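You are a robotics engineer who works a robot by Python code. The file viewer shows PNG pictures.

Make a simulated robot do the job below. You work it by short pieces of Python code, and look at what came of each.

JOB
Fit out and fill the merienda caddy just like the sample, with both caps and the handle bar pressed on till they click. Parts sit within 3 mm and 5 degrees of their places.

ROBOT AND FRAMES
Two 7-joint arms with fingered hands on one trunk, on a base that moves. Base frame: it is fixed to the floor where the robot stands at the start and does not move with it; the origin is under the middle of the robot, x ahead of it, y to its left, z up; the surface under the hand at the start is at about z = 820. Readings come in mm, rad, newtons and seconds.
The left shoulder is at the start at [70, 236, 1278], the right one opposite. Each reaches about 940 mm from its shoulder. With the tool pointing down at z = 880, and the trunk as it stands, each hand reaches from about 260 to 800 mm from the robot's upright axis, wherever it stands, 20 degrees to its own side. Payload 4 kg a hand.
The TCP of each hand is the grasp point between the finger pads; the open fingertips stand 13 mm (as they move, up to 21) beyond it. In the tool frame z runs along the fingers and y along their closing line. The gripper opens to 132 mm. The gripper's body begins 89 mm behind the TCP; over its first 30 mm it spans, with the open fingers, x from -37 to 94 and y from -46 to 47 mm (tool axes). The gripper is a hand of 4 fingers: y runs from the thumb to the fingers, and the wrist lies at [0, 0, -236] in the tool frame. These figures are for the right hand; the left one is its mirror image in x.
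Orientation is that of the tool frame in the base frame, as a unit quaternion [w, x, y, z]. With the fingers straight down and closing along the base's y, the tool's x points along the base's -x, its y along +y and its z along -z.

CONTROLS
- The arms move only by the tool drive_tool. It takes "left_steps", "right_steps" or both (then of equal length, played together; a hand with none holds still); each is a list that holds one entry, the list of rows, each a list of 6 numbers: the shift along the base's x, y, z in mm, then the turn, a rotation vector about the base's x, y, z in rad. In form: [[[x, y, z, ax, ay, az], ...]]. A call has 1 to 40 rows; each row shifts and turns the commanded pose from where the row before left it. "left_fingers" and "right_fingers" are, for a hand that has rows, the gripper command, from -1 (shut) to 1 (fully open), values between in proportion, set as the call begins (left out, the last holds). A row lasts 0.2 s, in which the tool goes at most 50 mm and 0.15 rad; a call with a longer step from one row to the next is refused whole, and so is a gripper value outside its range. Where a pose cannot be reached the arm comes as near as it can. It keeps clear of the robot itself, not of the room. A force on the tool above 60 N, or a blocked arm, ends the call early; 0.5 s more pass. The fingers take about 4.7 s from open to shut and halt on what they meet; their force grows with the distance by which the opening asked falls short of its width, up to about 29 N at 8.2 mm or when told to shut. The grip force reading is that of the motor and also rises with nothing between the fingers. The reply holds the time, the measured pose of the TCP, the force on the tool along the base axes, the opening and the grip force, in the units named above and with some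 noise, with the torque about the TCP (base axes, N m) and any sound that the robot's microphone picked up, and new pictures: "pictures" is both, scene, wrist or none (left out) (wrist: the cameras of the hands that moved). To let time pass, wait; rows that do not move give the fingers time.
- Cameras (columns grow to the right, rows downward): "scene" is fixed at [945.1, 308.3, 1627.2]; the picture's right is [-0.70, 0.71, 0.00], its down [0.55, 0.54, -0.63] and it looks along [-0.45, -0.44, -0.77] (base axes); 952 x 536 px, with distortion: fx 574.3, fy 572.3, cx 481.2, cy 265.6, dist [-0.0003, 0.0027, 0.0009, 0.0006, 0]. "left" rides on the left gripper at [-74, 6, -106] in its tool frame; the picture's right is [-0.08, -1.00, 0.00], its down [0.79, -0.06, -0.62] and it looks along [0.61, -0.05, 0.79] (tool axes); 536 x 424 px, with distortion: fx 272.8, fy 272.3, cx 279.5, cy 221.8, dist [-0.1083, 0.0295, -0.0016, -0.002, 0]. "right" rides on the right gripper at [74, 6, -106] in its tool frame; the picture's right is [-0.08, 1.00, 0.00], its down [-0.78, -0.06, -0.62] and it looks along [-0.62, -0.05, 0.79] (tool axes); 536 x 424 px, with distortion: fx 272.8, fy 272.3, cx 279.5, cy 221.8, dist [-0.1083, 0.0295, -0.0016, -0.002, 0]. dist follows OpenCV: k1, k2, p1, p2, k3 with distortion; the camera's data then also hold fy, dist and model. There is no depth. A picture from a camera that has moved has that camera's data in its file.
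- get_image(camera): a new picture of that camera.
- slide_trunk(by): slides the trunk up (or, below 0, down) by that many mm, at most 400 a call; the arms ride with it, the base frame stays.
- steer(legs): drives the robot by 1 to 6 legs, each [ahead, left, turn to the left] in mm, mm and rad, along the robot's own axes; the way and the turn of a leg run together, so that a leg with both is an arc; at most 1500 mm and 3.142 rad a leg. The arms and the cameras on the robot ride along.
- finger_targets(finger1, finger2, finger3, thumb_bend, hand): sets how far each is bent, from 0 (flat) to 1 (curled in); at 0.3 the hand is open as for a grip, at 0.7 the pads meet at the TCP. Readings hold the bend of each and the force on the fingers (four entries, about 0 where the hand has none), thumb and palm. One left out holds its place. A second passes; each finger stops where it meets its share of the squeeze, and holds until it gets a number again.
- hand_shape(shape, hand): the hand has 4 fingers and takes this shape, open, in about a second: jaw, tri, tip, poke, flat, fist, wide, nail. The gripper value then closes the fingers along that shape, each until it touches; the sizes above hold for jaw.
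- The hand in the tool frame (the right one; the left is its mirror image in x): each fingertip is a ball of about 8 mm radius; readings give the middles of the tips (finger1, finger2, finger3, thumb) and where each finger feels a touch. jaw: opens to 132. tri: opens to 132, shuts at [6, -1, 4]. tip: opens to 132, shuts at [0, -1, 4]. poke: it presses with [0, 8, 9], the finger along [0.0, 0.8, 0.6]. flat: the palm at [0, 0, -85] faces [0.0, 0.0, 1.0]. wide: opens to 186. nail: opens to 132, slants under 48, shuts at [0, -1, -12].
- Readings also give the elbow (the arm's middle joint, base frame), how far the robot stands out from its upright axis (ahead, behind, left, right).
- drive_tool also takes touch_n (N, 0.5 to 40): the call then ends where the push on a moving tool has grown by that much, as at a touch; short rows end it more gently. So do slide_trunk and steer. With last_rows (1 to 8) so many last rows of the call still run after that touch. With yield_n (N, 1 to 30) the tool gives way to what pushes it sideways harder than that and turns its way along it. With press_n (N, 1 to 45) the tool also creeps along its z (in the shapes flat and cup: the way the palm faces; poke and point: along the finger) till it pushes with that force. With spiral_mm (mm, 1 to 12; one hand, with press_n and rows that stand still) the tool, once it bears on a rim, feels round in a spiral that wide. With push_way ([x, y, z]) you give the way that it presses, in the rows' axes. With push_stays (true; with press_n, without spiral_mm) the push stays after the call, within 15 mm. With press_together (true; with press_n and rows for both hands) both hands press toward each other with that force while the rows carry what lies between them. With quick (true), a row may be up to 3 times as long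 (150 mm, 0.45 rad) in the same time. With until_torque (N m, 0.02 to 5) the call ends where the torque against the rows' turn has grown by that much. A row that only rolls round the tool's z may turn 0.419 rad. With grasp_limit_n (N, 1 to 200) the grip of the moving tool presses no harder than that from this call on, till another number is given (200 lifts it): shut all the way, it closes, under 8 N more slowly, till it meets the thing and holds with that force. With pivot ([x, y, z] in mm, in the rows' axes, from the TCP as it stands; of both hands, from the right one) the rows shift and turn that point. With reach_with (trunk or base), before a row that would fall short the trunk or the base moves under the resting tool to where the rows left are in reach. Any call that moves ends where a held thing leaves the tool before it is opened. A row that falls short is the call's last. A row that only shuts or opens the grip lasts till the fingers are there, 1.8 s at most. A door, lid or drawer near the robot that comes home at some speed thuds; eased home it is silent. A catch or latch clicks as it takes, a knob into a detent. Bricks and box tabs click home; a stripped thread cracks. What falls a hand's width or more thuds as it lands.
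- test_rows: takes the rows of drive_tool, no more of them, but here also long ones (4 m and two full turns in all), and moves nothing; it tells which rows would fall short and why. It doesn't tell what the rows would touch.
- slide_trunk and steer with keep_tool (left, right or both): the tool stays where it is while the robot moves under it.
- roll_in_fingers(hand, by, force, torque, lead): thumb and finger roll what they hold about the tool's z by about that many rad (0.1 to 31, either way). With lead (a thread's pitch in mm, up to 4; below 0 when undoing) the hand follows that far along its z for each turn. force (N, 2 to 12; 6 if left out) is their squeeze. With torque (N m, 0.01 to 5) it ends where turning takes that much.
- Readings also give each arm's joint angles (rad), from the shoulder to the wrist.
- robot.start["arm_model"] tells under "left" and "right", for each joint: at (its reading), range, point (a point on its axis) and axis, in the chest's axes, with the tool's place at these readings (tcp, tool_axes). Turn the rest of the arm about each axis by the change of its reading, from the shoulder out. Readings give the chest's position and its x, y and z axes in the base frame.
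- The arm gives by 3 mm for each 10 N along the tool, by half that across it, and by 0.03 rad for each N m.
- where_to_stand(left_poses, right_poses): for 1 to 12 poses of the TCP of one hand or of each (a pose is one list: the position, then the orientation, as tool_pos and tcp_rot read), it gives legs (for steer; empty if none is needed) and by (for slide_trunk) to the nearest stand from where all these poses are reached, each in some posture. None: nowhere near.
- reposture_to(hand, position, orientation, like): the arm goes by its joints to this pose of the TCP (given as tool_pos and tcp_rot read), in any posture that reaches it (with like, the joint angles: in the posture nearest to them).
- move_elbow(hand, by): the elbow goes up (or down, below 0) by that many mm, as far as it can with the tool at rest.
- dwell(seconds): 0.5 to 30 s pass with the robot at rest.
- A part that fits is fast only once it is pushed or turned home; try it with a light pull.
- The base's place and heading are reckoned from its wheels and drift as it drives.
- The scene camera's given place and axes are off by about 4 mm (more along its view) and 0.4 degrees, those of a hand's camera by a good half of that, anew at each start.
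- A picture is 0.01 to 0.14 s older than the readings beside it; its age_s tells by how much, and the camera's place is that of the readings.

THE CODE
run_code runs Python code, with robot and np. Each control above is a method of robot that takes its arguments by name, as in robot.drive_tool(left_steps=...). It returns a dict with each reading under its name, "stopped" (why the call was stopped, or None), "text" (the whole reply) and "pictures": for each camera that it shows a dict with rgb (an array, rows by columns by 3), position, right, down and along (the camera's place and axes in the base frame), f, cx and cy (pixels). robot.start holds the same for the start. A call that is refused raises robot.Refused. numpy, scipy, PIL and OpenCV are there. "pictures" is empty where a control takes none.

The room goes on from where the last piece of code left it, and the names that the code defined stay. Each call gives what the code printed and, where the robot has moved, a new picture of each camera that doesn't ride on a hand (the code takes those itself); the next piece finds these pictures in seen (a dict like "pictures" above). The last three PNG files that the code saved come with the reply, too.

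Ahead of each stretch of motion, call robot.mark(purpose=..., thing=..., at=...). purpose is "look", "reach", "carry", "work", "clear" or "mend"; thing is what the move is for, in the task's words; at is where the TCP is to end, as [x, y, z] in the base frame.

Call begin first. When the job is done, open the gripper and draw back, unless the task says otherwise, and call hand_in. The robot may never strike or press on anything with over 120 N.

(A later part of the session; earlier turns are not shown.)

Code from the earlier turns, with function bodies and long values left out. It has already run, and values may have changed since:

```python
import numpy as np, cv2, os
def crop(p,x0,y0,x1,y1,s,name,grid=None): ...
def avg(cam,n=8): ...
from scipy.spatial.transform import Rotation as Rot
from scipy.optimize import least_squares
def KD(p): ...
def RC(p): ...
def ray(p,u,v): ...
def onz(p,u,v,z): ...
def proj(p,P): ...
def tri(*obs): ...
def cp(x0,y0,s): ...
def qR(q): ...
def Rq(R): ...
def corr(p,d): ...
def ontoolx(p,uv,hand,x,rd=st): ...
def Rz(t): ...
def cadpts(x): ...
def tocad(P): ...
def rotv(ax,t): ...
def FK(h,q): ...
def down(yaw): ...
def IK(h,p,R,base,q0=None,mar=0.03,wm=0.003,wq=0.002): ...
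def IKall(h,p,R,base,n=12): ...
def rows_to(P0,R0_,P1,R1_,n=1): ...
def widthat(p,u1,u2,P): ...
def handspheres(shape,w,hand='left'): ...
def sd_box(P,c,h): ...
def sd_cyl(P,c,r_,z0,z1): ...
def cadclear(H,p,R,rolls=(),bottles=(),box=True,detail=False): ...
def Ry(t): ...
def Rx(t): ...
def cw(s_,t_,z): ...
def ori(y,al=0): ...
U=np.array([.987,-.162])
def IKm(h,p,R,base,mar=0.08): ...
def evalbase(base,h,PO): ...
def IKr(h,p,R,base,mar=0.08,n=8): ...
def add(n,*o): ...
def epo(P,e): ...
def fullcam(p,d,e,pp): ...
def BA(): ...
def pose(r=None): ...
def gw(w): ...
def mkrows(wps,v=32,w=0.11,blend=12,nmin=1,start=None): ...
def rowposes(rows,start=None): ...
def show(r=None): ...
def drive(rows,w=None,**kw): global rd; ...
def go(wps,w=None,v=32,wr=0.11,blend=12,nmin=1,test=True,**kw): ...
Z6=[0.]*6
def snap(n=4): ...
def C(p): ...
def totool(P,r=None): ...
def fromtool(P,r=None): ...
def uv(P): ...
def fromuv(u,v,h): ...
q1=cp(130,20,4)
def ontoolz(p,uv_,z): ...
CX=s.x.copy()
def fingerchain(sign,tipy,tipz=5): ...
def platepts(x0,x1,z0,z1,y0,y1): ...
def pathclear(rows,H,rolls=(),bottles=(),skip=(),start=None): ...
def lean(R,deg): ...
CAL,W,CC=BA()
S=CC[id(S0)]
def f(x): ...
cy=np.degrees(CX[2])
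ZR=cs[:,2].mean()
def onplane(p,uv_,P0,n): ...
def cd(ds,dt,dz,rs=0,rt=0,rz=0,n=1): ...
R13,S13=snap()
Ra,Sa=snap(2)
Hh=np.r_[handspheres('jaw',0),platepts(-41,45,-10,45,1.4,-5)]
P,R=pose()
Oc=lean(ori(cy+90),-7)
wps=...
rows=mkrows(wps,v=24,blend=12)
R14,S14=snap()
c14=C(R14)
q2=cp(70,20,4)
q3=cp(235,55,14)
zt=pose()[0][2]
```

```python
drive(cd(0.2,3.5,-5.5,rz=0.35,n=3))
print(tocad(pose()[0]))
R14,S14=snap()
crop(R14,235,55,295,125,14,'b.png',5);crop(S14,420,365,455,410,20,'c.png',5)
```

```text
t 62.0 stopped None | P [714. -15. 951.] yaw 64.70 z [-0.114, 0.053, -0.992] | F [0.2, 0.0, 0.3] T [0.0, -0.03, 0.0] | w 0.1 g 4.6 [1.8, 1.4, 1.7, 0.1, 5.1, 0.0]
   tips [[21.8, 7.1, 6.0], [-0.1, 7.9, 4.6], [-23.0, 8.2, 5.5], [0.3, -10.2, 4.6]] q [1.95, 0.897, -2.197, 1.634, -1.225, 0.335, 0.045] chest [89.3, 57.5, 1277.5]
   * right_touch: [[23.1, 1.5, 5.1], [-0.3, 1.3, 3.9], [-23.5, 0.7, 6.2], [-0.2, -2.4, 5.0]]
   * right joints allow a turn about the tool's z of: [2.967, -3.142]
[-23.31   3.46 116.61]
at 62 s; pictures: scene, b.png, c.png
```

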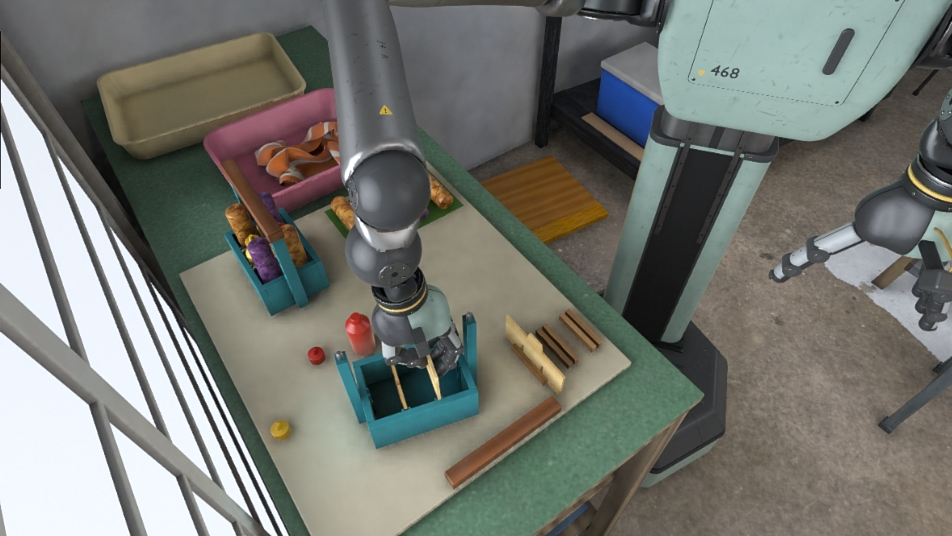

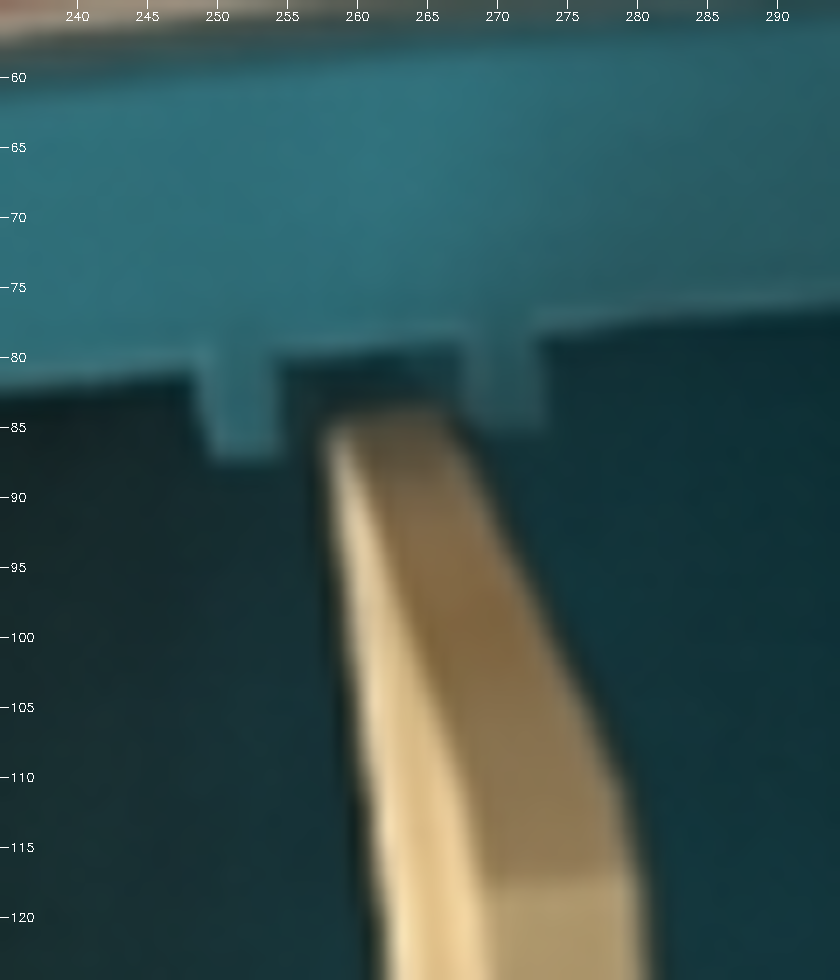

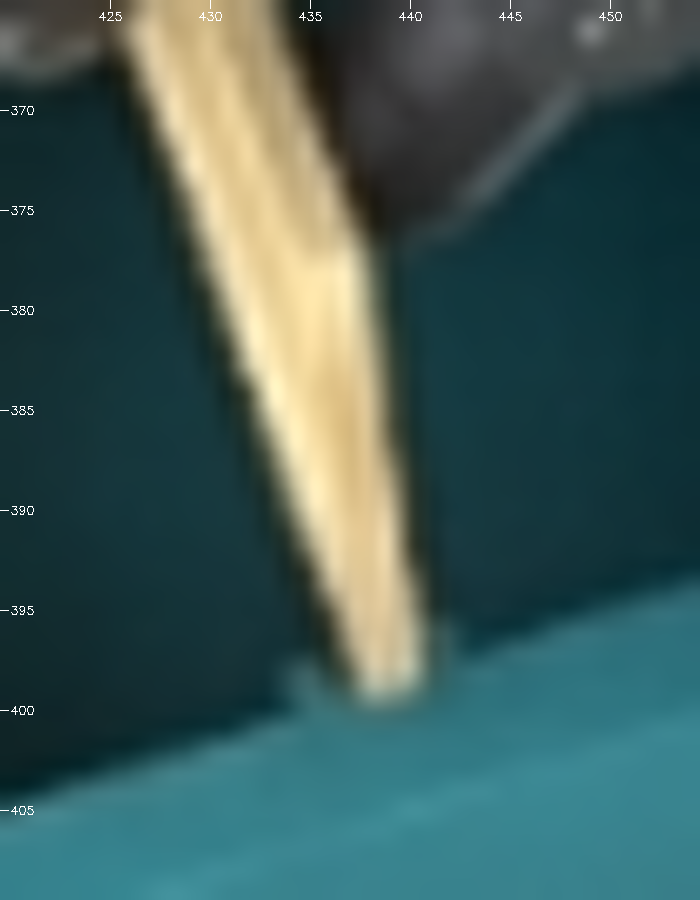

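```python
drive(cd(0.1,-1.5,0,n=2)+cd(0,0,-6,rs=-0.6,n=4)+[Z6],touch_n=3)
print(tocad(pose()[0]))
R14,S14=snap()
crop(R14,235,55,295,125,14,'b.png',5);crop(S14,420,365,455,410,20,'c.png',5)
```

```text
t 63.8 stopped stopped in row 7 (right hand): the force on the tool changed by as much as was asked; the commanded pose now lies on the row's line, as far along as the tool got | P [714.  -17.6 946.5] yaw 64.51 z [-0.115, 0.043, -0.992] | F [-0.2, 0.9, -0.2] T [-0.01, -0.03, 0.0] | w 0.8 g 5.1 [1.9, 1.8, 2.1, 0.1, 5.8, 0.0]
   tips [[21.8, 7.1, 6.0], [0.2, 7.1, 3.4], [-22.9, 6.3, 4.7], [0.3, -10.2, 4.6]] q [1.941, 0.892, -2.199, 1.63, -1.227, 0.328, 0.047] chest [89.5, 57.6, 1277.5]
   * right_touch: [[22.6, 1.6, 5.2], [-0.3, 1.9, 3.5], [-23.4, 1.0, 4.6], [0.2, -2.9, 4.2]]
   * right joints allow a turn about the tool's z of: [2.967, -3.142]
   * stopped in row 7 (right hand): the force on the tool changed by as much as was asked; the commanded pose now lies on the row's line, as far along as the tool got
[-22.18   1.12 112.11]
at 64 s; pictures: scene, b.png, c.png
```

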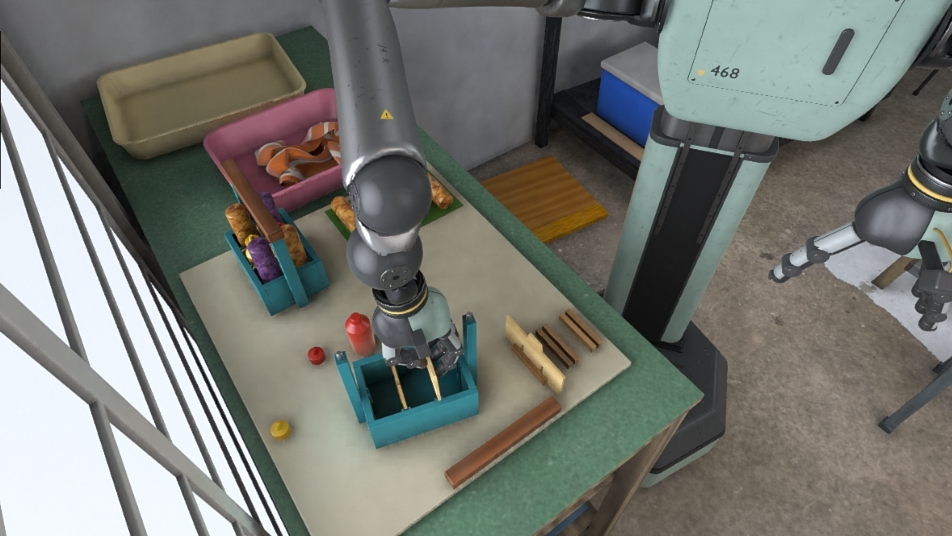

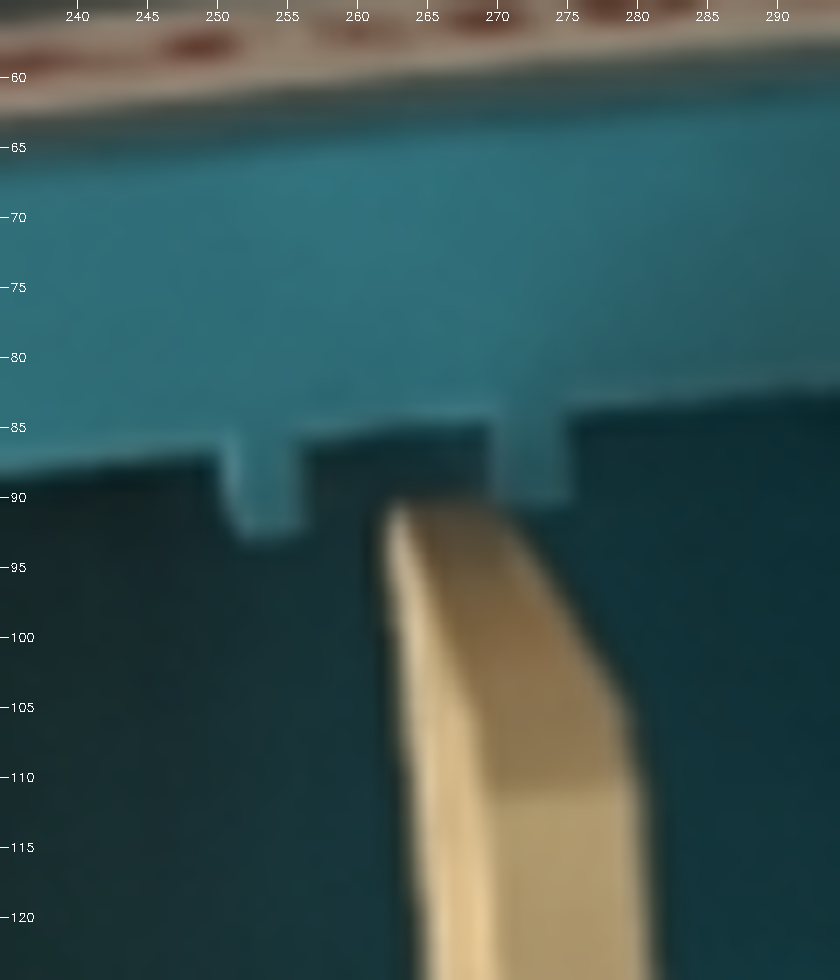

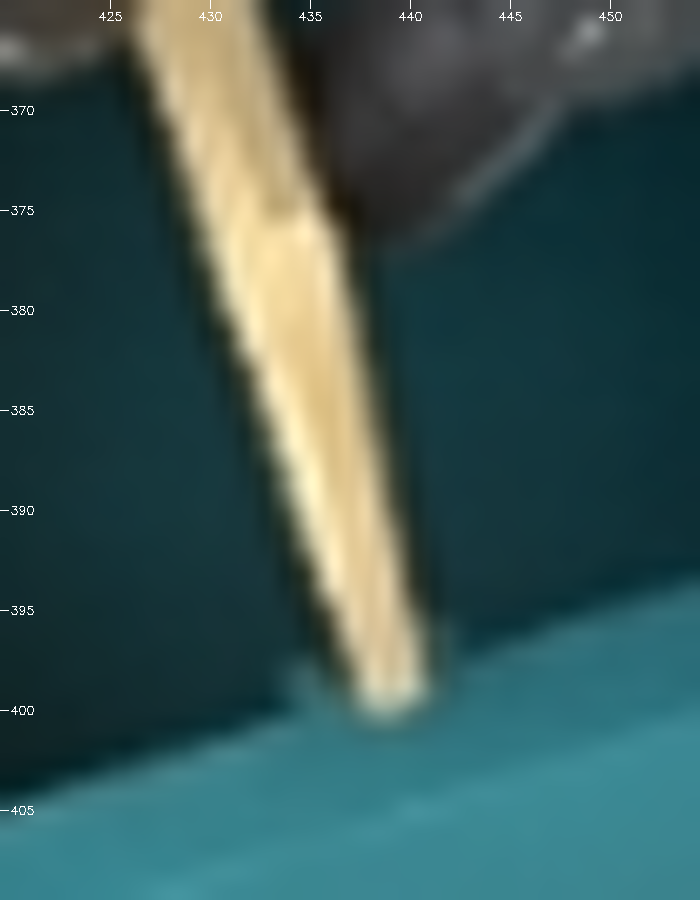

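```python
crop(R14,70,20,400,310,4,'a.png',20)
```

```text
at 64 s; pictures: a.png
```

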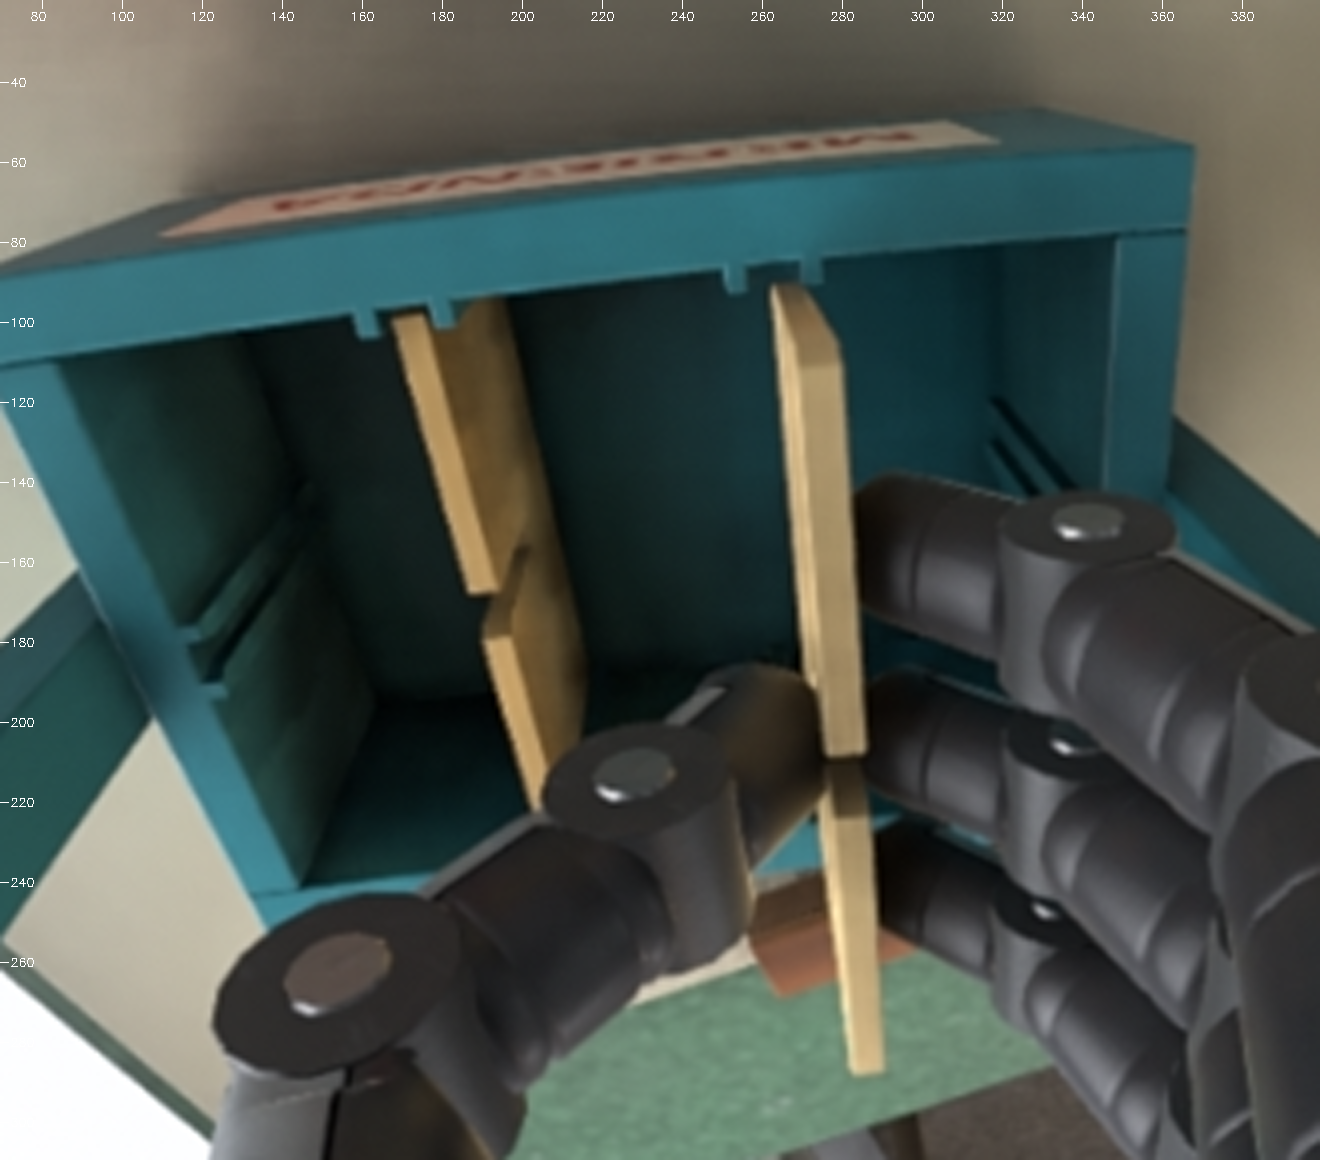

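```python
def fitpose(obs,x0,prior=None):
    # obs: (cam, local point, pixel, sigma); pose in caddy frame
    def f(x):
        R=Rot.from_rotvec(np.radians(x[3:])).as_matrix()
        r_=[(proj(c_,cw(*(R@np.array(p,float)+x[:3])))[0]-o)/s_ for c_,p,o,s_ in obs]
        if prior is not None: r_.append((x-np.array(x0))/prior)
        return np.concatenate(r_)
    s=least_squares(f,np.array(x0,float));return s.x,s.fun
def relcam(p,obs):
    c0=C(p)
    s=least_squares(lambda d:np.r_[np.concatenate([(proj(corr(c0,d),X)[0]-o)/0.35 for X,o in obs]),d/[.7,.7,.7,.003,.003,.003]],np.zeros(6),x_scale=[1,1,1,.01,.01,.01])
    c1=corr(c0,s.x);print('relcam shift',Rz(-CX[2])@(c1['position']-c0['position']),np.degrees(s.x[3:]),'res',np.abs(s.fun[:-6]).max()*.35)
    return c1
c14=relcam(R14,[(W['c--'],q2(1195,146)),(W['ci--'],q2(1114,235)),(W['ci+-'],q2(50,361)),(W['ci++'],q2(300,890)),(cw(-23.3,-43.9,70),q2(771,263)),(cw(23.3,-43.9,70),q2(402,305))])
sc_=cp(420,365,20)
x,r_=fitpose([(c14,[0,-43.3,-45],q3(440,499),.4),(c14,[0,-42.3,10.6],q3(561,792),.4),(c14,[0,42.3,10.6],q2(866,1074),.4),(c14,[0,-3.7,10.6],q2(846,755),.4),(c14,[0,3.7,10.6],q2(851,818),.4),(S,[0,43.3,-45],sc_(390,714),.4),(S,[0,42.3,10.6],sc_(298,213),.4)],[-23,0,112,5,0,0])
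print(x,r_)
Rp=Rot.from_rotvec(np.radians(x[3:])).as_matrix();print(Rp@[0,-43.3,-45]+x[:3],Rp@[0,43.3,-45]+x[:3])
print([totool(cw(*(Rp@p+x[:3]))) for p in([0,-23,10.6],[0,23,10.6])])
```

```text
relcam shift [0.2  0.69 0.39] [0.01 0.14 0.04] res 1.2766560730948697
[-22.82  -1.1  113.18   5.09   1.31  -1.2 ] [-0.25  1.04  0.28 -0.79  0.27 -0.39  0.21  1.09 -0.5  -0.57 -0.06 -2.91 -0.33  2.37]
[-24.75 -40.21  64.53] [-22.85  46.03  72.2 ]
[array([26.15,  2.21, -9.12]), array([-19.6 ,   1.47, -13.78])]
at 64 s; pictures: none, as the robot has not moved
```

```python
robot.mark(purpose='mend',thing='second short divider',at=[float(x) for x in cw(-23,2,120)])
drive(cd(0,0,3)+cd(-0.3,0.8,5,rs=-5,rz=0.3,n=3))
print(tocad(pose()[0]))
R14,S14=snap()
crop(R14,70,20,400,310,4,'a.png',20);crop(R14,235,55,295,125,14,'b.png',5);crop(S14,420,365,455,410,20,'c.png',5)
```

```text
t 64.9 stopped None | P [713.6 -15.9 956.1] yaw 64.15 z [-0.154, -0.04, -0.987] | F [0.2, 0.4, -0.7] T [-0.03, 0.01, -0.01] | w 0.1 g 5.1 [2.1, 1.6, 2.0, 0.1, 5.7, 0.0]
   tips [[21.8, 7.1, 6.0], [0.3, 8.0, 4.7], [-23.0, 8.6, 4.7], [0.3, -10.2, 4.6]] q [1.944, 0.803, -2.21, 1.56, -1.306, 0.384, 0.037] chest [89.5, 57.9, 1277.5]
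   * right_touch: [[23.0, 0.9, 4.0], [0.9, 1.7, 4.9], [-23.0, 1.7, 5.1], [0.2, -3.0, 4.5]]
   * right joints allow a turn about the tool's z of: [2.967, -3.142]
[-23.28   2.48 121.71]
at 65 s; pictures: scene, a.png, b.png, c.png
```

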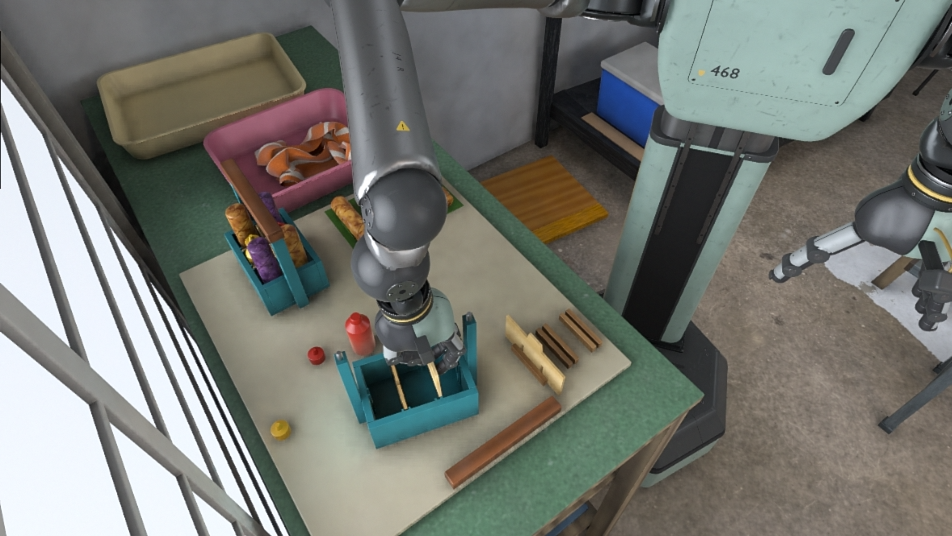

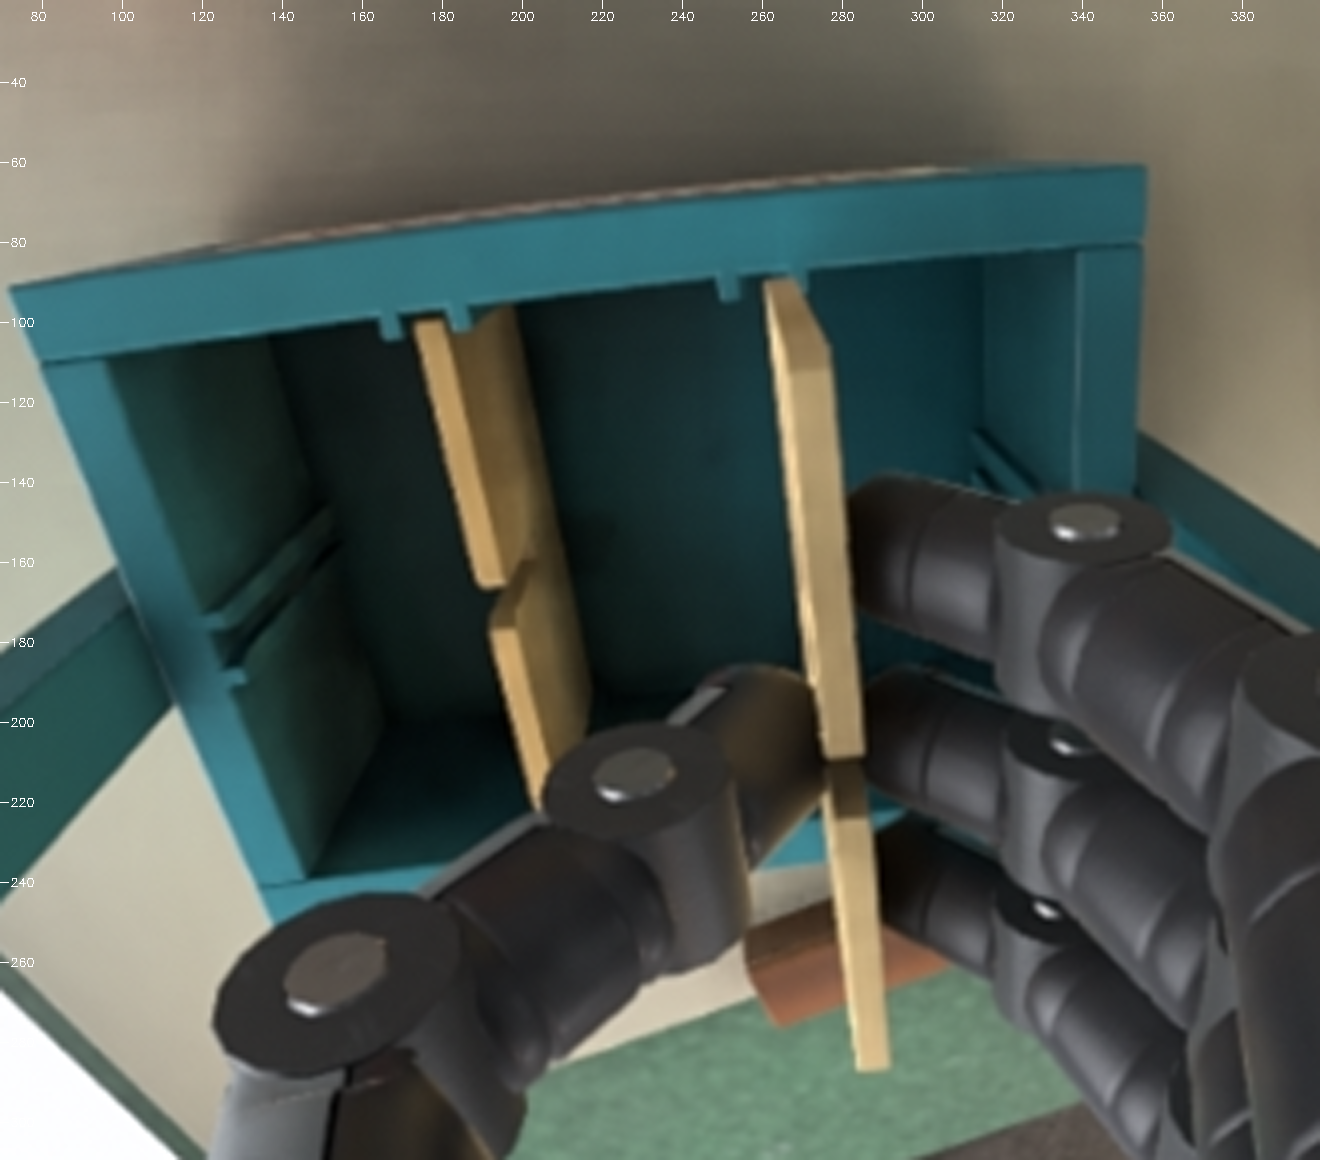

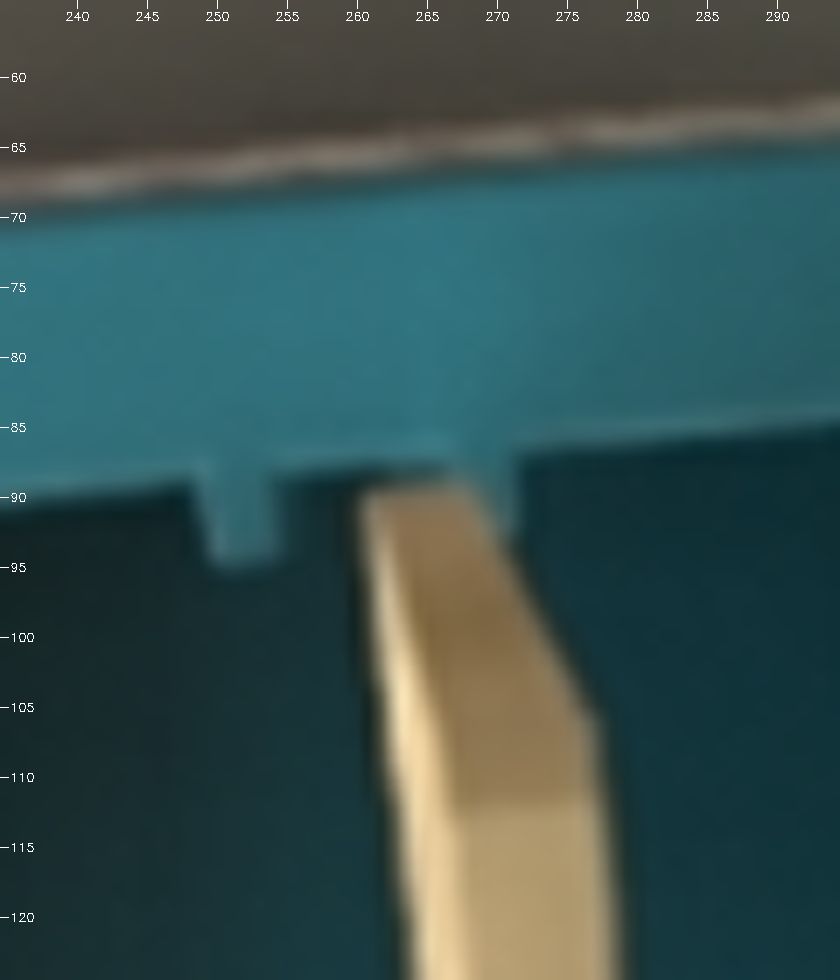

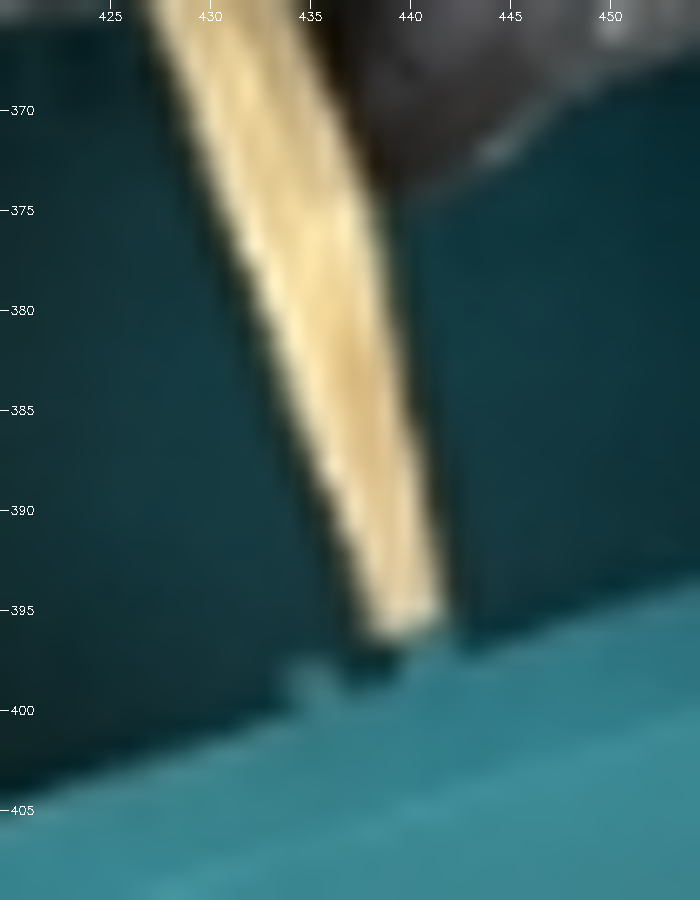

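```python
c14=relcam(R14,[(W['c--'],q2(1147,165)),(W['ci--'],q2(1077,249)),(W['ci+-'],q2(106,358)),(W['c+-'],q2(9,288)),(W['ci++'],q2(306,878)),(cw(-23.3,-43.9,70),q3(358,466)),(cw(23.3,-43.9,70),q2(423,310))])
x,r_=fitpose([(c14,[0,-43.3,-45],q3(418,487),.4),(c14,[0,-42.3,10.6],q3(526,806),.4),(c14,[0,42.3,10.6],q2(873,1070),.4),(c14,[0,-3.7,10.6],q2(844,757),.4),(c14,[0,3.7,10.6],q2(849,820),.4),(S,[0,43.3,-45],sc_(405,636),.4)],[-23,0,122,0,0,0])
print(x,r_)
Rp=Rot.from_rotvec(np.radians(x[3:])).as_matrix();b0=Rp@[0,-43.3,-45]+x[:3];b1=Rp@[0,43.3,-45]+x[:3];print(b0,b1)
m_=(b0+b1)/2
drive(cd(-23.3-m_[0]-0.8,-0.2,-3.5,rt=-1.0,rz=-x[5]*0.7,n=2))
print(tocad(pose()[0]))
R14,S14=snap()
crop(R14,235,55,295,125,14,'b.png',5);crop(S14,420,365,455,410,20,'c.png',5)
```

```text
relcam shift [ 0.04  0.54 -0.38] [ 0.04 -0.01 -0.09] res 0.7175628524301202
[-23.75   0.5  122.9   -0.87   1.35   0.25] [-0.18  1.33 -0.09  0.35 -0.92 -0.6   0.34  0.91  0.46 -1.37 -0.29 -3.26]
[-24.61 -43.48  78.57] [-25.01  43.11  77.26]
t 65.7 stopped None | P [713.9 -18.1 952.6] yaw 64.13 z [-0.142, -0.044, -0.989] | F [-0.7, -0.7, -0.3] T [0.0, -0.02, -0.02] | w 0.1 g 5.1 [2.1, 1.6, 2.0, 0.0, 5.7, 0.1]
   tips [[21.8, 7.1, 6.0], [0.3, 8.0, 4.7], [-23.0, 8.6, 4.7], [0.3, -10.2, 4.6]] q [1.937, 0.805, -2.21, 1.571, -1.297, 0.36, 0.049] chest [89.6, 57.6, 1277.5]
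   * right_touch: [[22.9, 1.0, 5.7], [1.1, 2.1, 3.3], [-23.1, 0.3, 5.1], [0.2, -3.2, 4.1]]
   * right joints allow a turn about the tool's z of: [2.967, -3.142]
[-22.05   0.63 118.21]
at 66 s; pictures: scene, b.png, c.png
```

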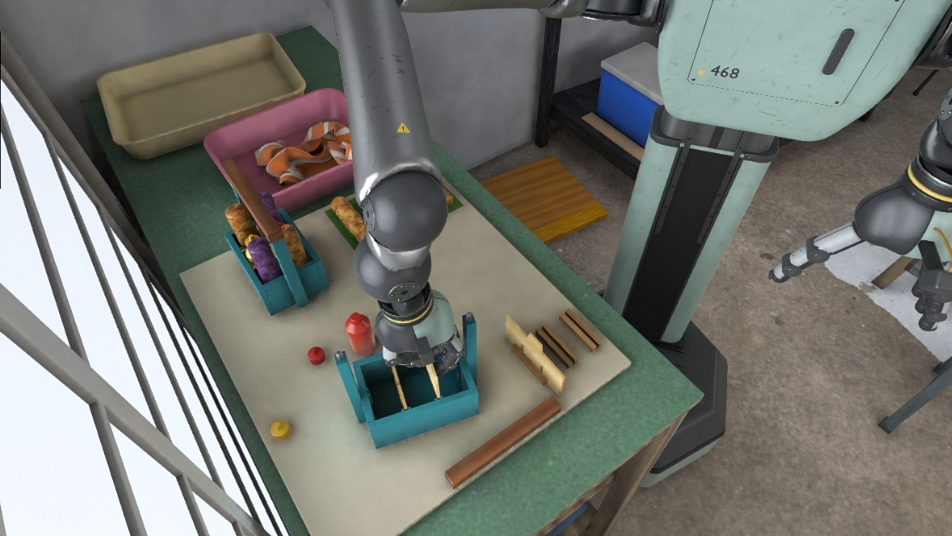

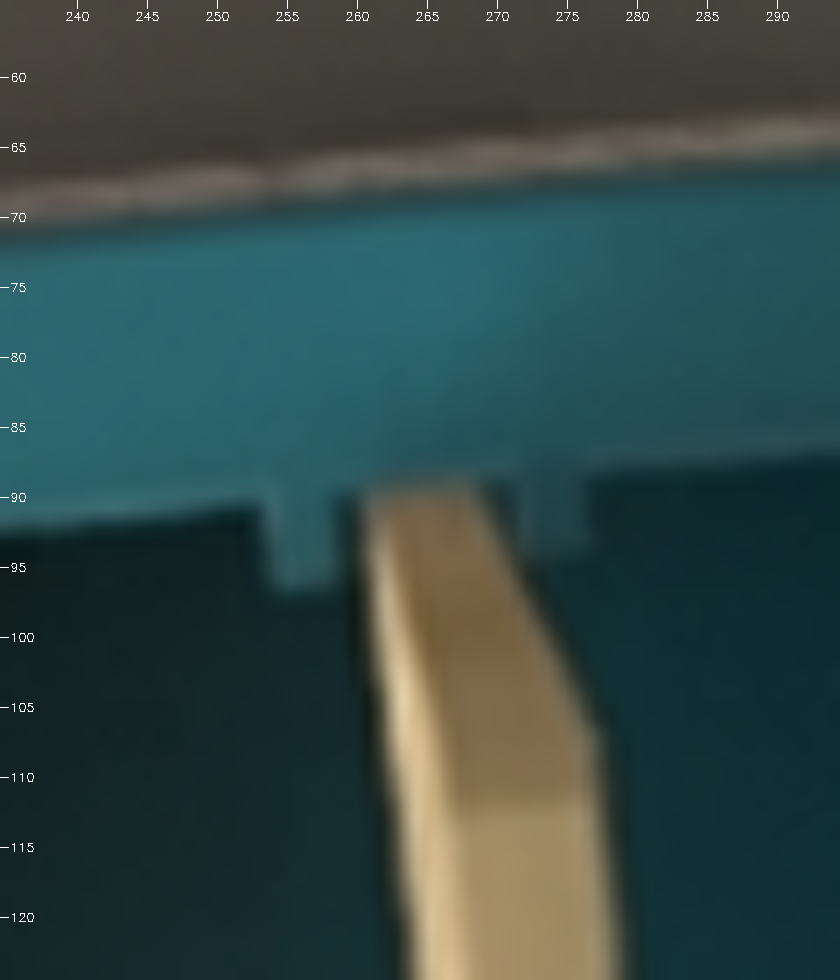

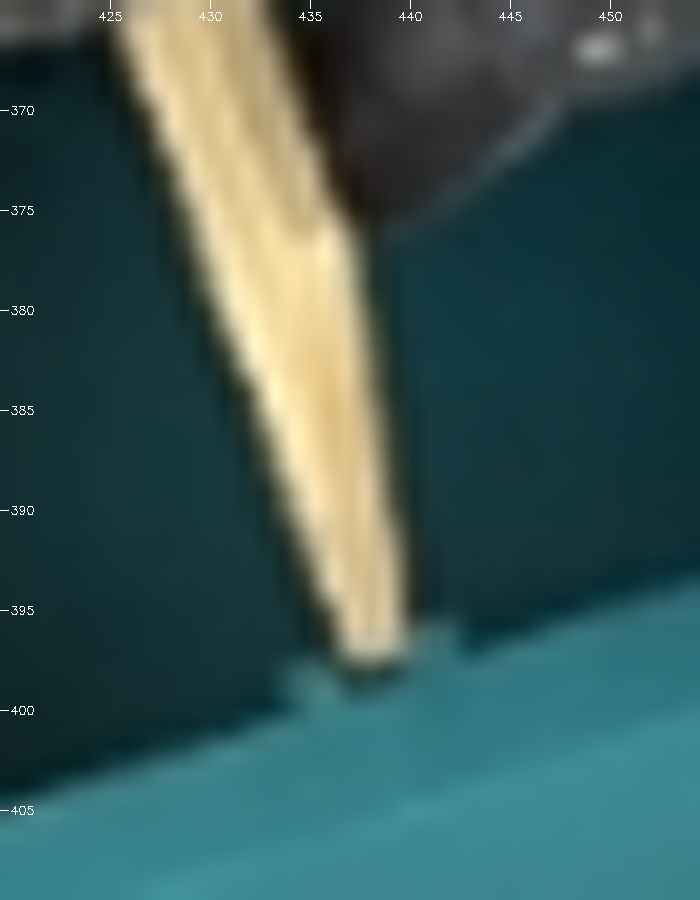

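```python
robot.mark(purpose='carry',thing='second short divider',at=[float(x) for x in cw(-23.5,2,56)])
drive(cd(-0.1,0.6,-1.2,n=1))
print(tocad(pose()[0]))
R14,S14=snap()
crop(R14,235,55,295,125,14,'b.png',5);crop(S14,420,365,455,410,20,'c.png',5)
```

```text
t 66.1 stopped None | P [712.6 -15.9 951.3] yaw 64.14 z [-0.139, -0.045, -0.989] | F [-0.3, 0.4, 0.1] T [-0.01, 0.02, -0.02] | w 0.1 g 4.8 [2.1, 1.5, 2.0, 0.0, 5.7, 0.0]
   tips [[21.8, 7.1, 6.0], [0.3, 8.0, 4.7], [-23.0, 8.6, 4.7], [0.3, -10.2, 4.6]] q [1.936, 0.805, -2.21, 1.571, -1.295, 0.358, 0.051] chest [89.5, 57.7, 1277.5]
   * right_touch: [[23.1, 0.5, 4.5], [0.6, 2.7, 4.0], [-23.0, 1.0, 5.5], [-0.2, -3.8, 4.1]]
   * right joints allow a turn about the tool's z of: [2.967, -3.142]
[-24.18   2.04 116.91]
at 66 s; pictures: scene, b.png, c.png
```

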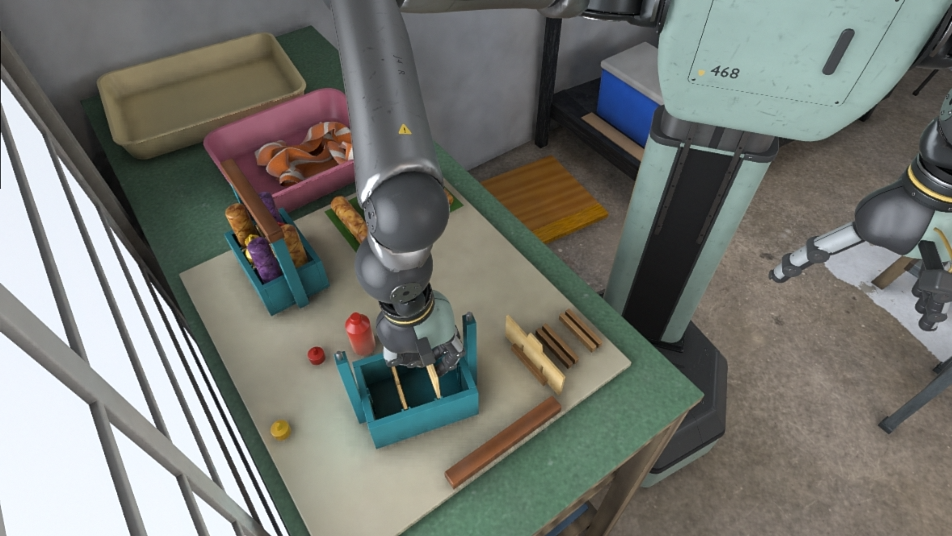

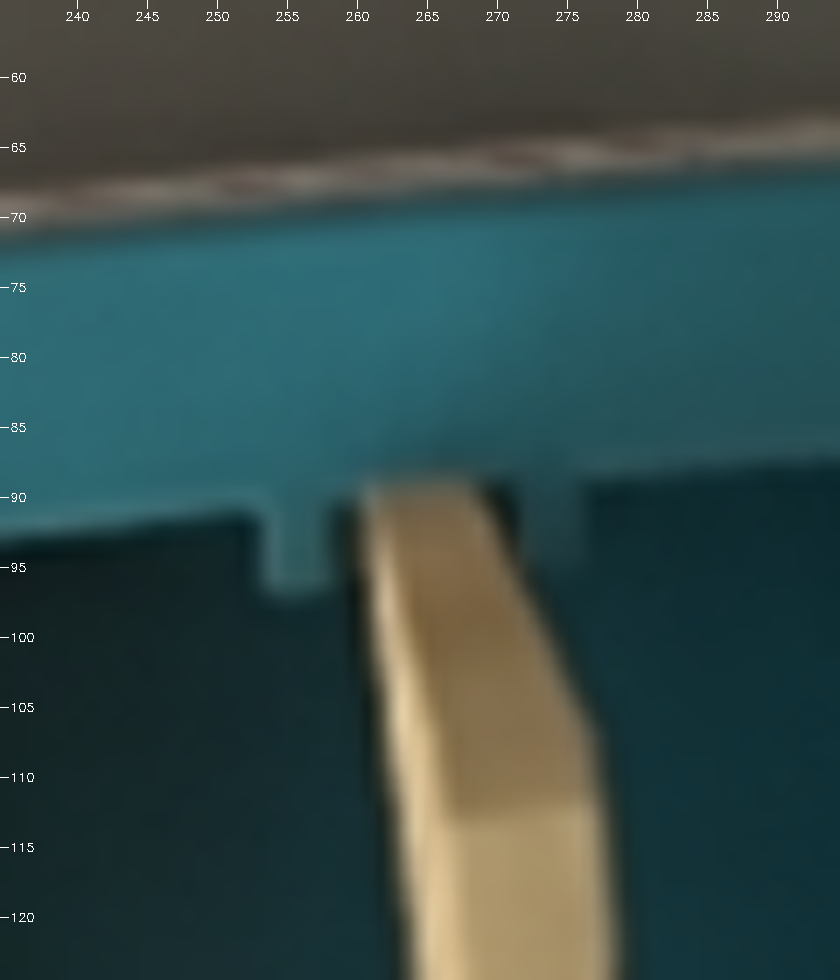

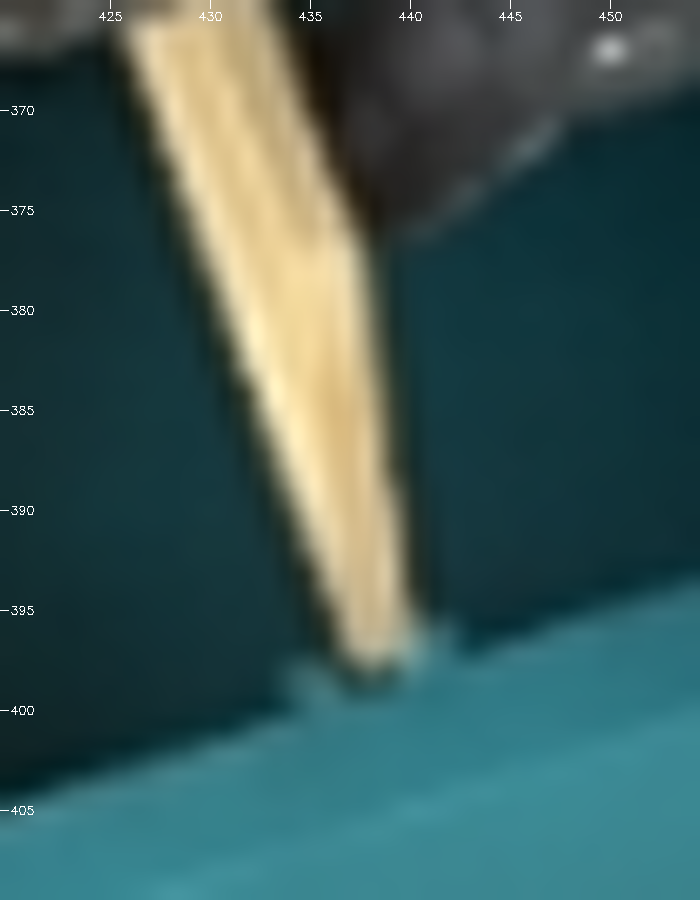

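```python
drive(cd(0,1.0,-0.3,n=2))
print(tocad(pose()[0]))
R14,S14=snap()
crop(R14,235,55,295,125,14,'b.png',5);crop(S14,420,365,455,410,20,'c.png',5)
```

```text
t 66.6 stopped None | P [713.5 -15.  950.5] yaw 64.14 z [-0.139, -0.045, -0.989] | F [-0.1, -0.3, -0.4] T [-0.04, -0.01, 0.01] | w 0.1 g 5.0 [2.1, 1.6, 2.0, 0.1, 5.7, 0.0]
   tips [[21.8, 7.1, 6.0], [0.3, 8.0, 4.7], [-23.0, 8.6, 4.7], [0.3, -10.2, 4.6]] q [1.934, 0.803, -2.21, 1.569, -1.295, 0.358, 0.052] chest [89.6, 57.8, 1277.5]
   * right_touch: [[22.6, 0.8, 5.3], [0.4, 2.2, 3.9], [-23.2, 0.5, 5.0], [-0.3, -3.0, 4.1]]
   * right joints allow a turn about the tool's z of: [2.967, -3.142]
[-23.76   3.24 116.11]
at 67 s; pictures: scene, b.png, c.png
```

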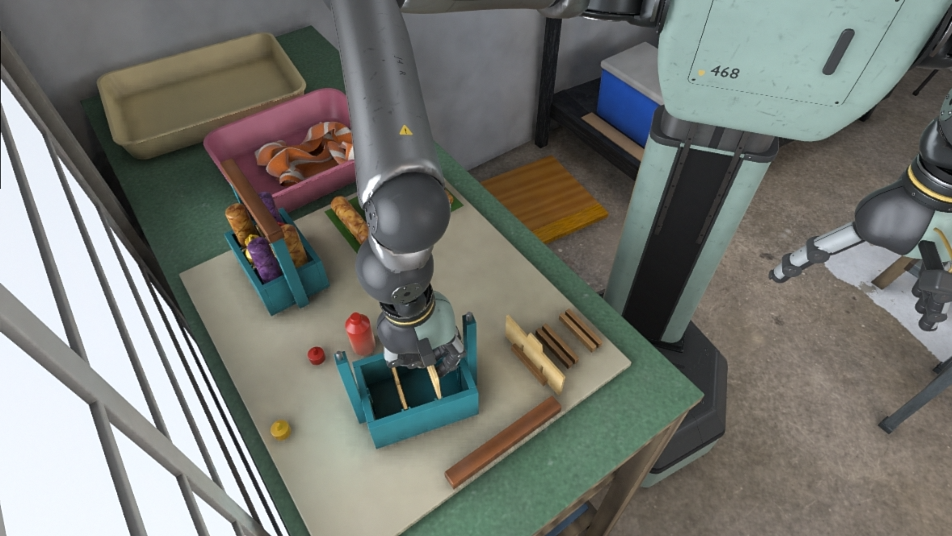

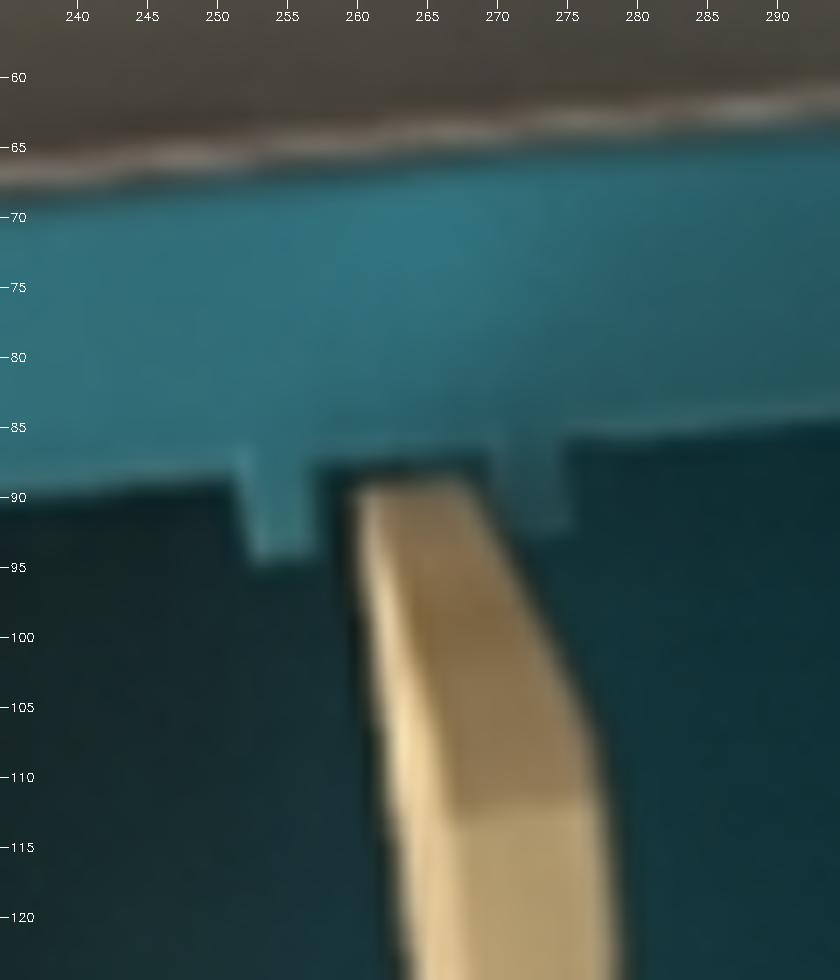

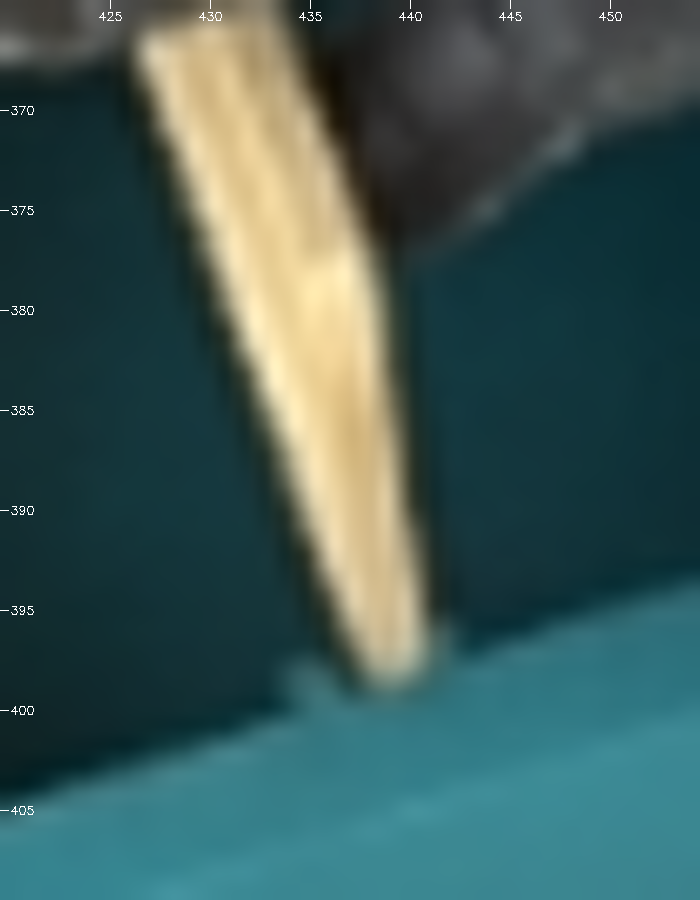

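```python
drive(cd(0.5,-0.3,-0.4)+cd(0,0,-4,n=4),touch_n=3)
print(tocad(pose()[0]))
R14,S14=snap()
crop(R14,235,55,295,125,14,'b.png',5);crop(S14,420,365,455,410,20,'c.png',5)
```

```text
t 68.0 stopped None | P [713.5 -14.9 945.9] yaw 64.04 z [-0.139, -0.045, -0.989] | F [0.0, -0.7, -0.1] T [-0.02, 0.0, -0.01] | w 0.1 g 4.7 [2.3, 1.5, 1.8, 0.0, 5.7, 0.1]
   tips [[21.8, 7.1, 6.0], [0.3, 8.0, 4.7], [-23.0, 8.6, 4.7], [0.3, -10.2, 4.6]] q [1.925, 0.803, -2.21, 1.566, -1.288, 0.353, 0.051] chest [89.6, 57.8, 1277.5]
   * right_touch: [[23.0, 1.5, 4.2], [-0.2, 1.6, 3.9], [-23.3, 1.2, 5.1], [0.2, -2.8, 3.4]]
   * right joints allow a turn about the tool's z of: [2.967, -3.142]
[-23.8    3.33 111.51]
at 68 s; pictures: scene, b.png, c.png
```

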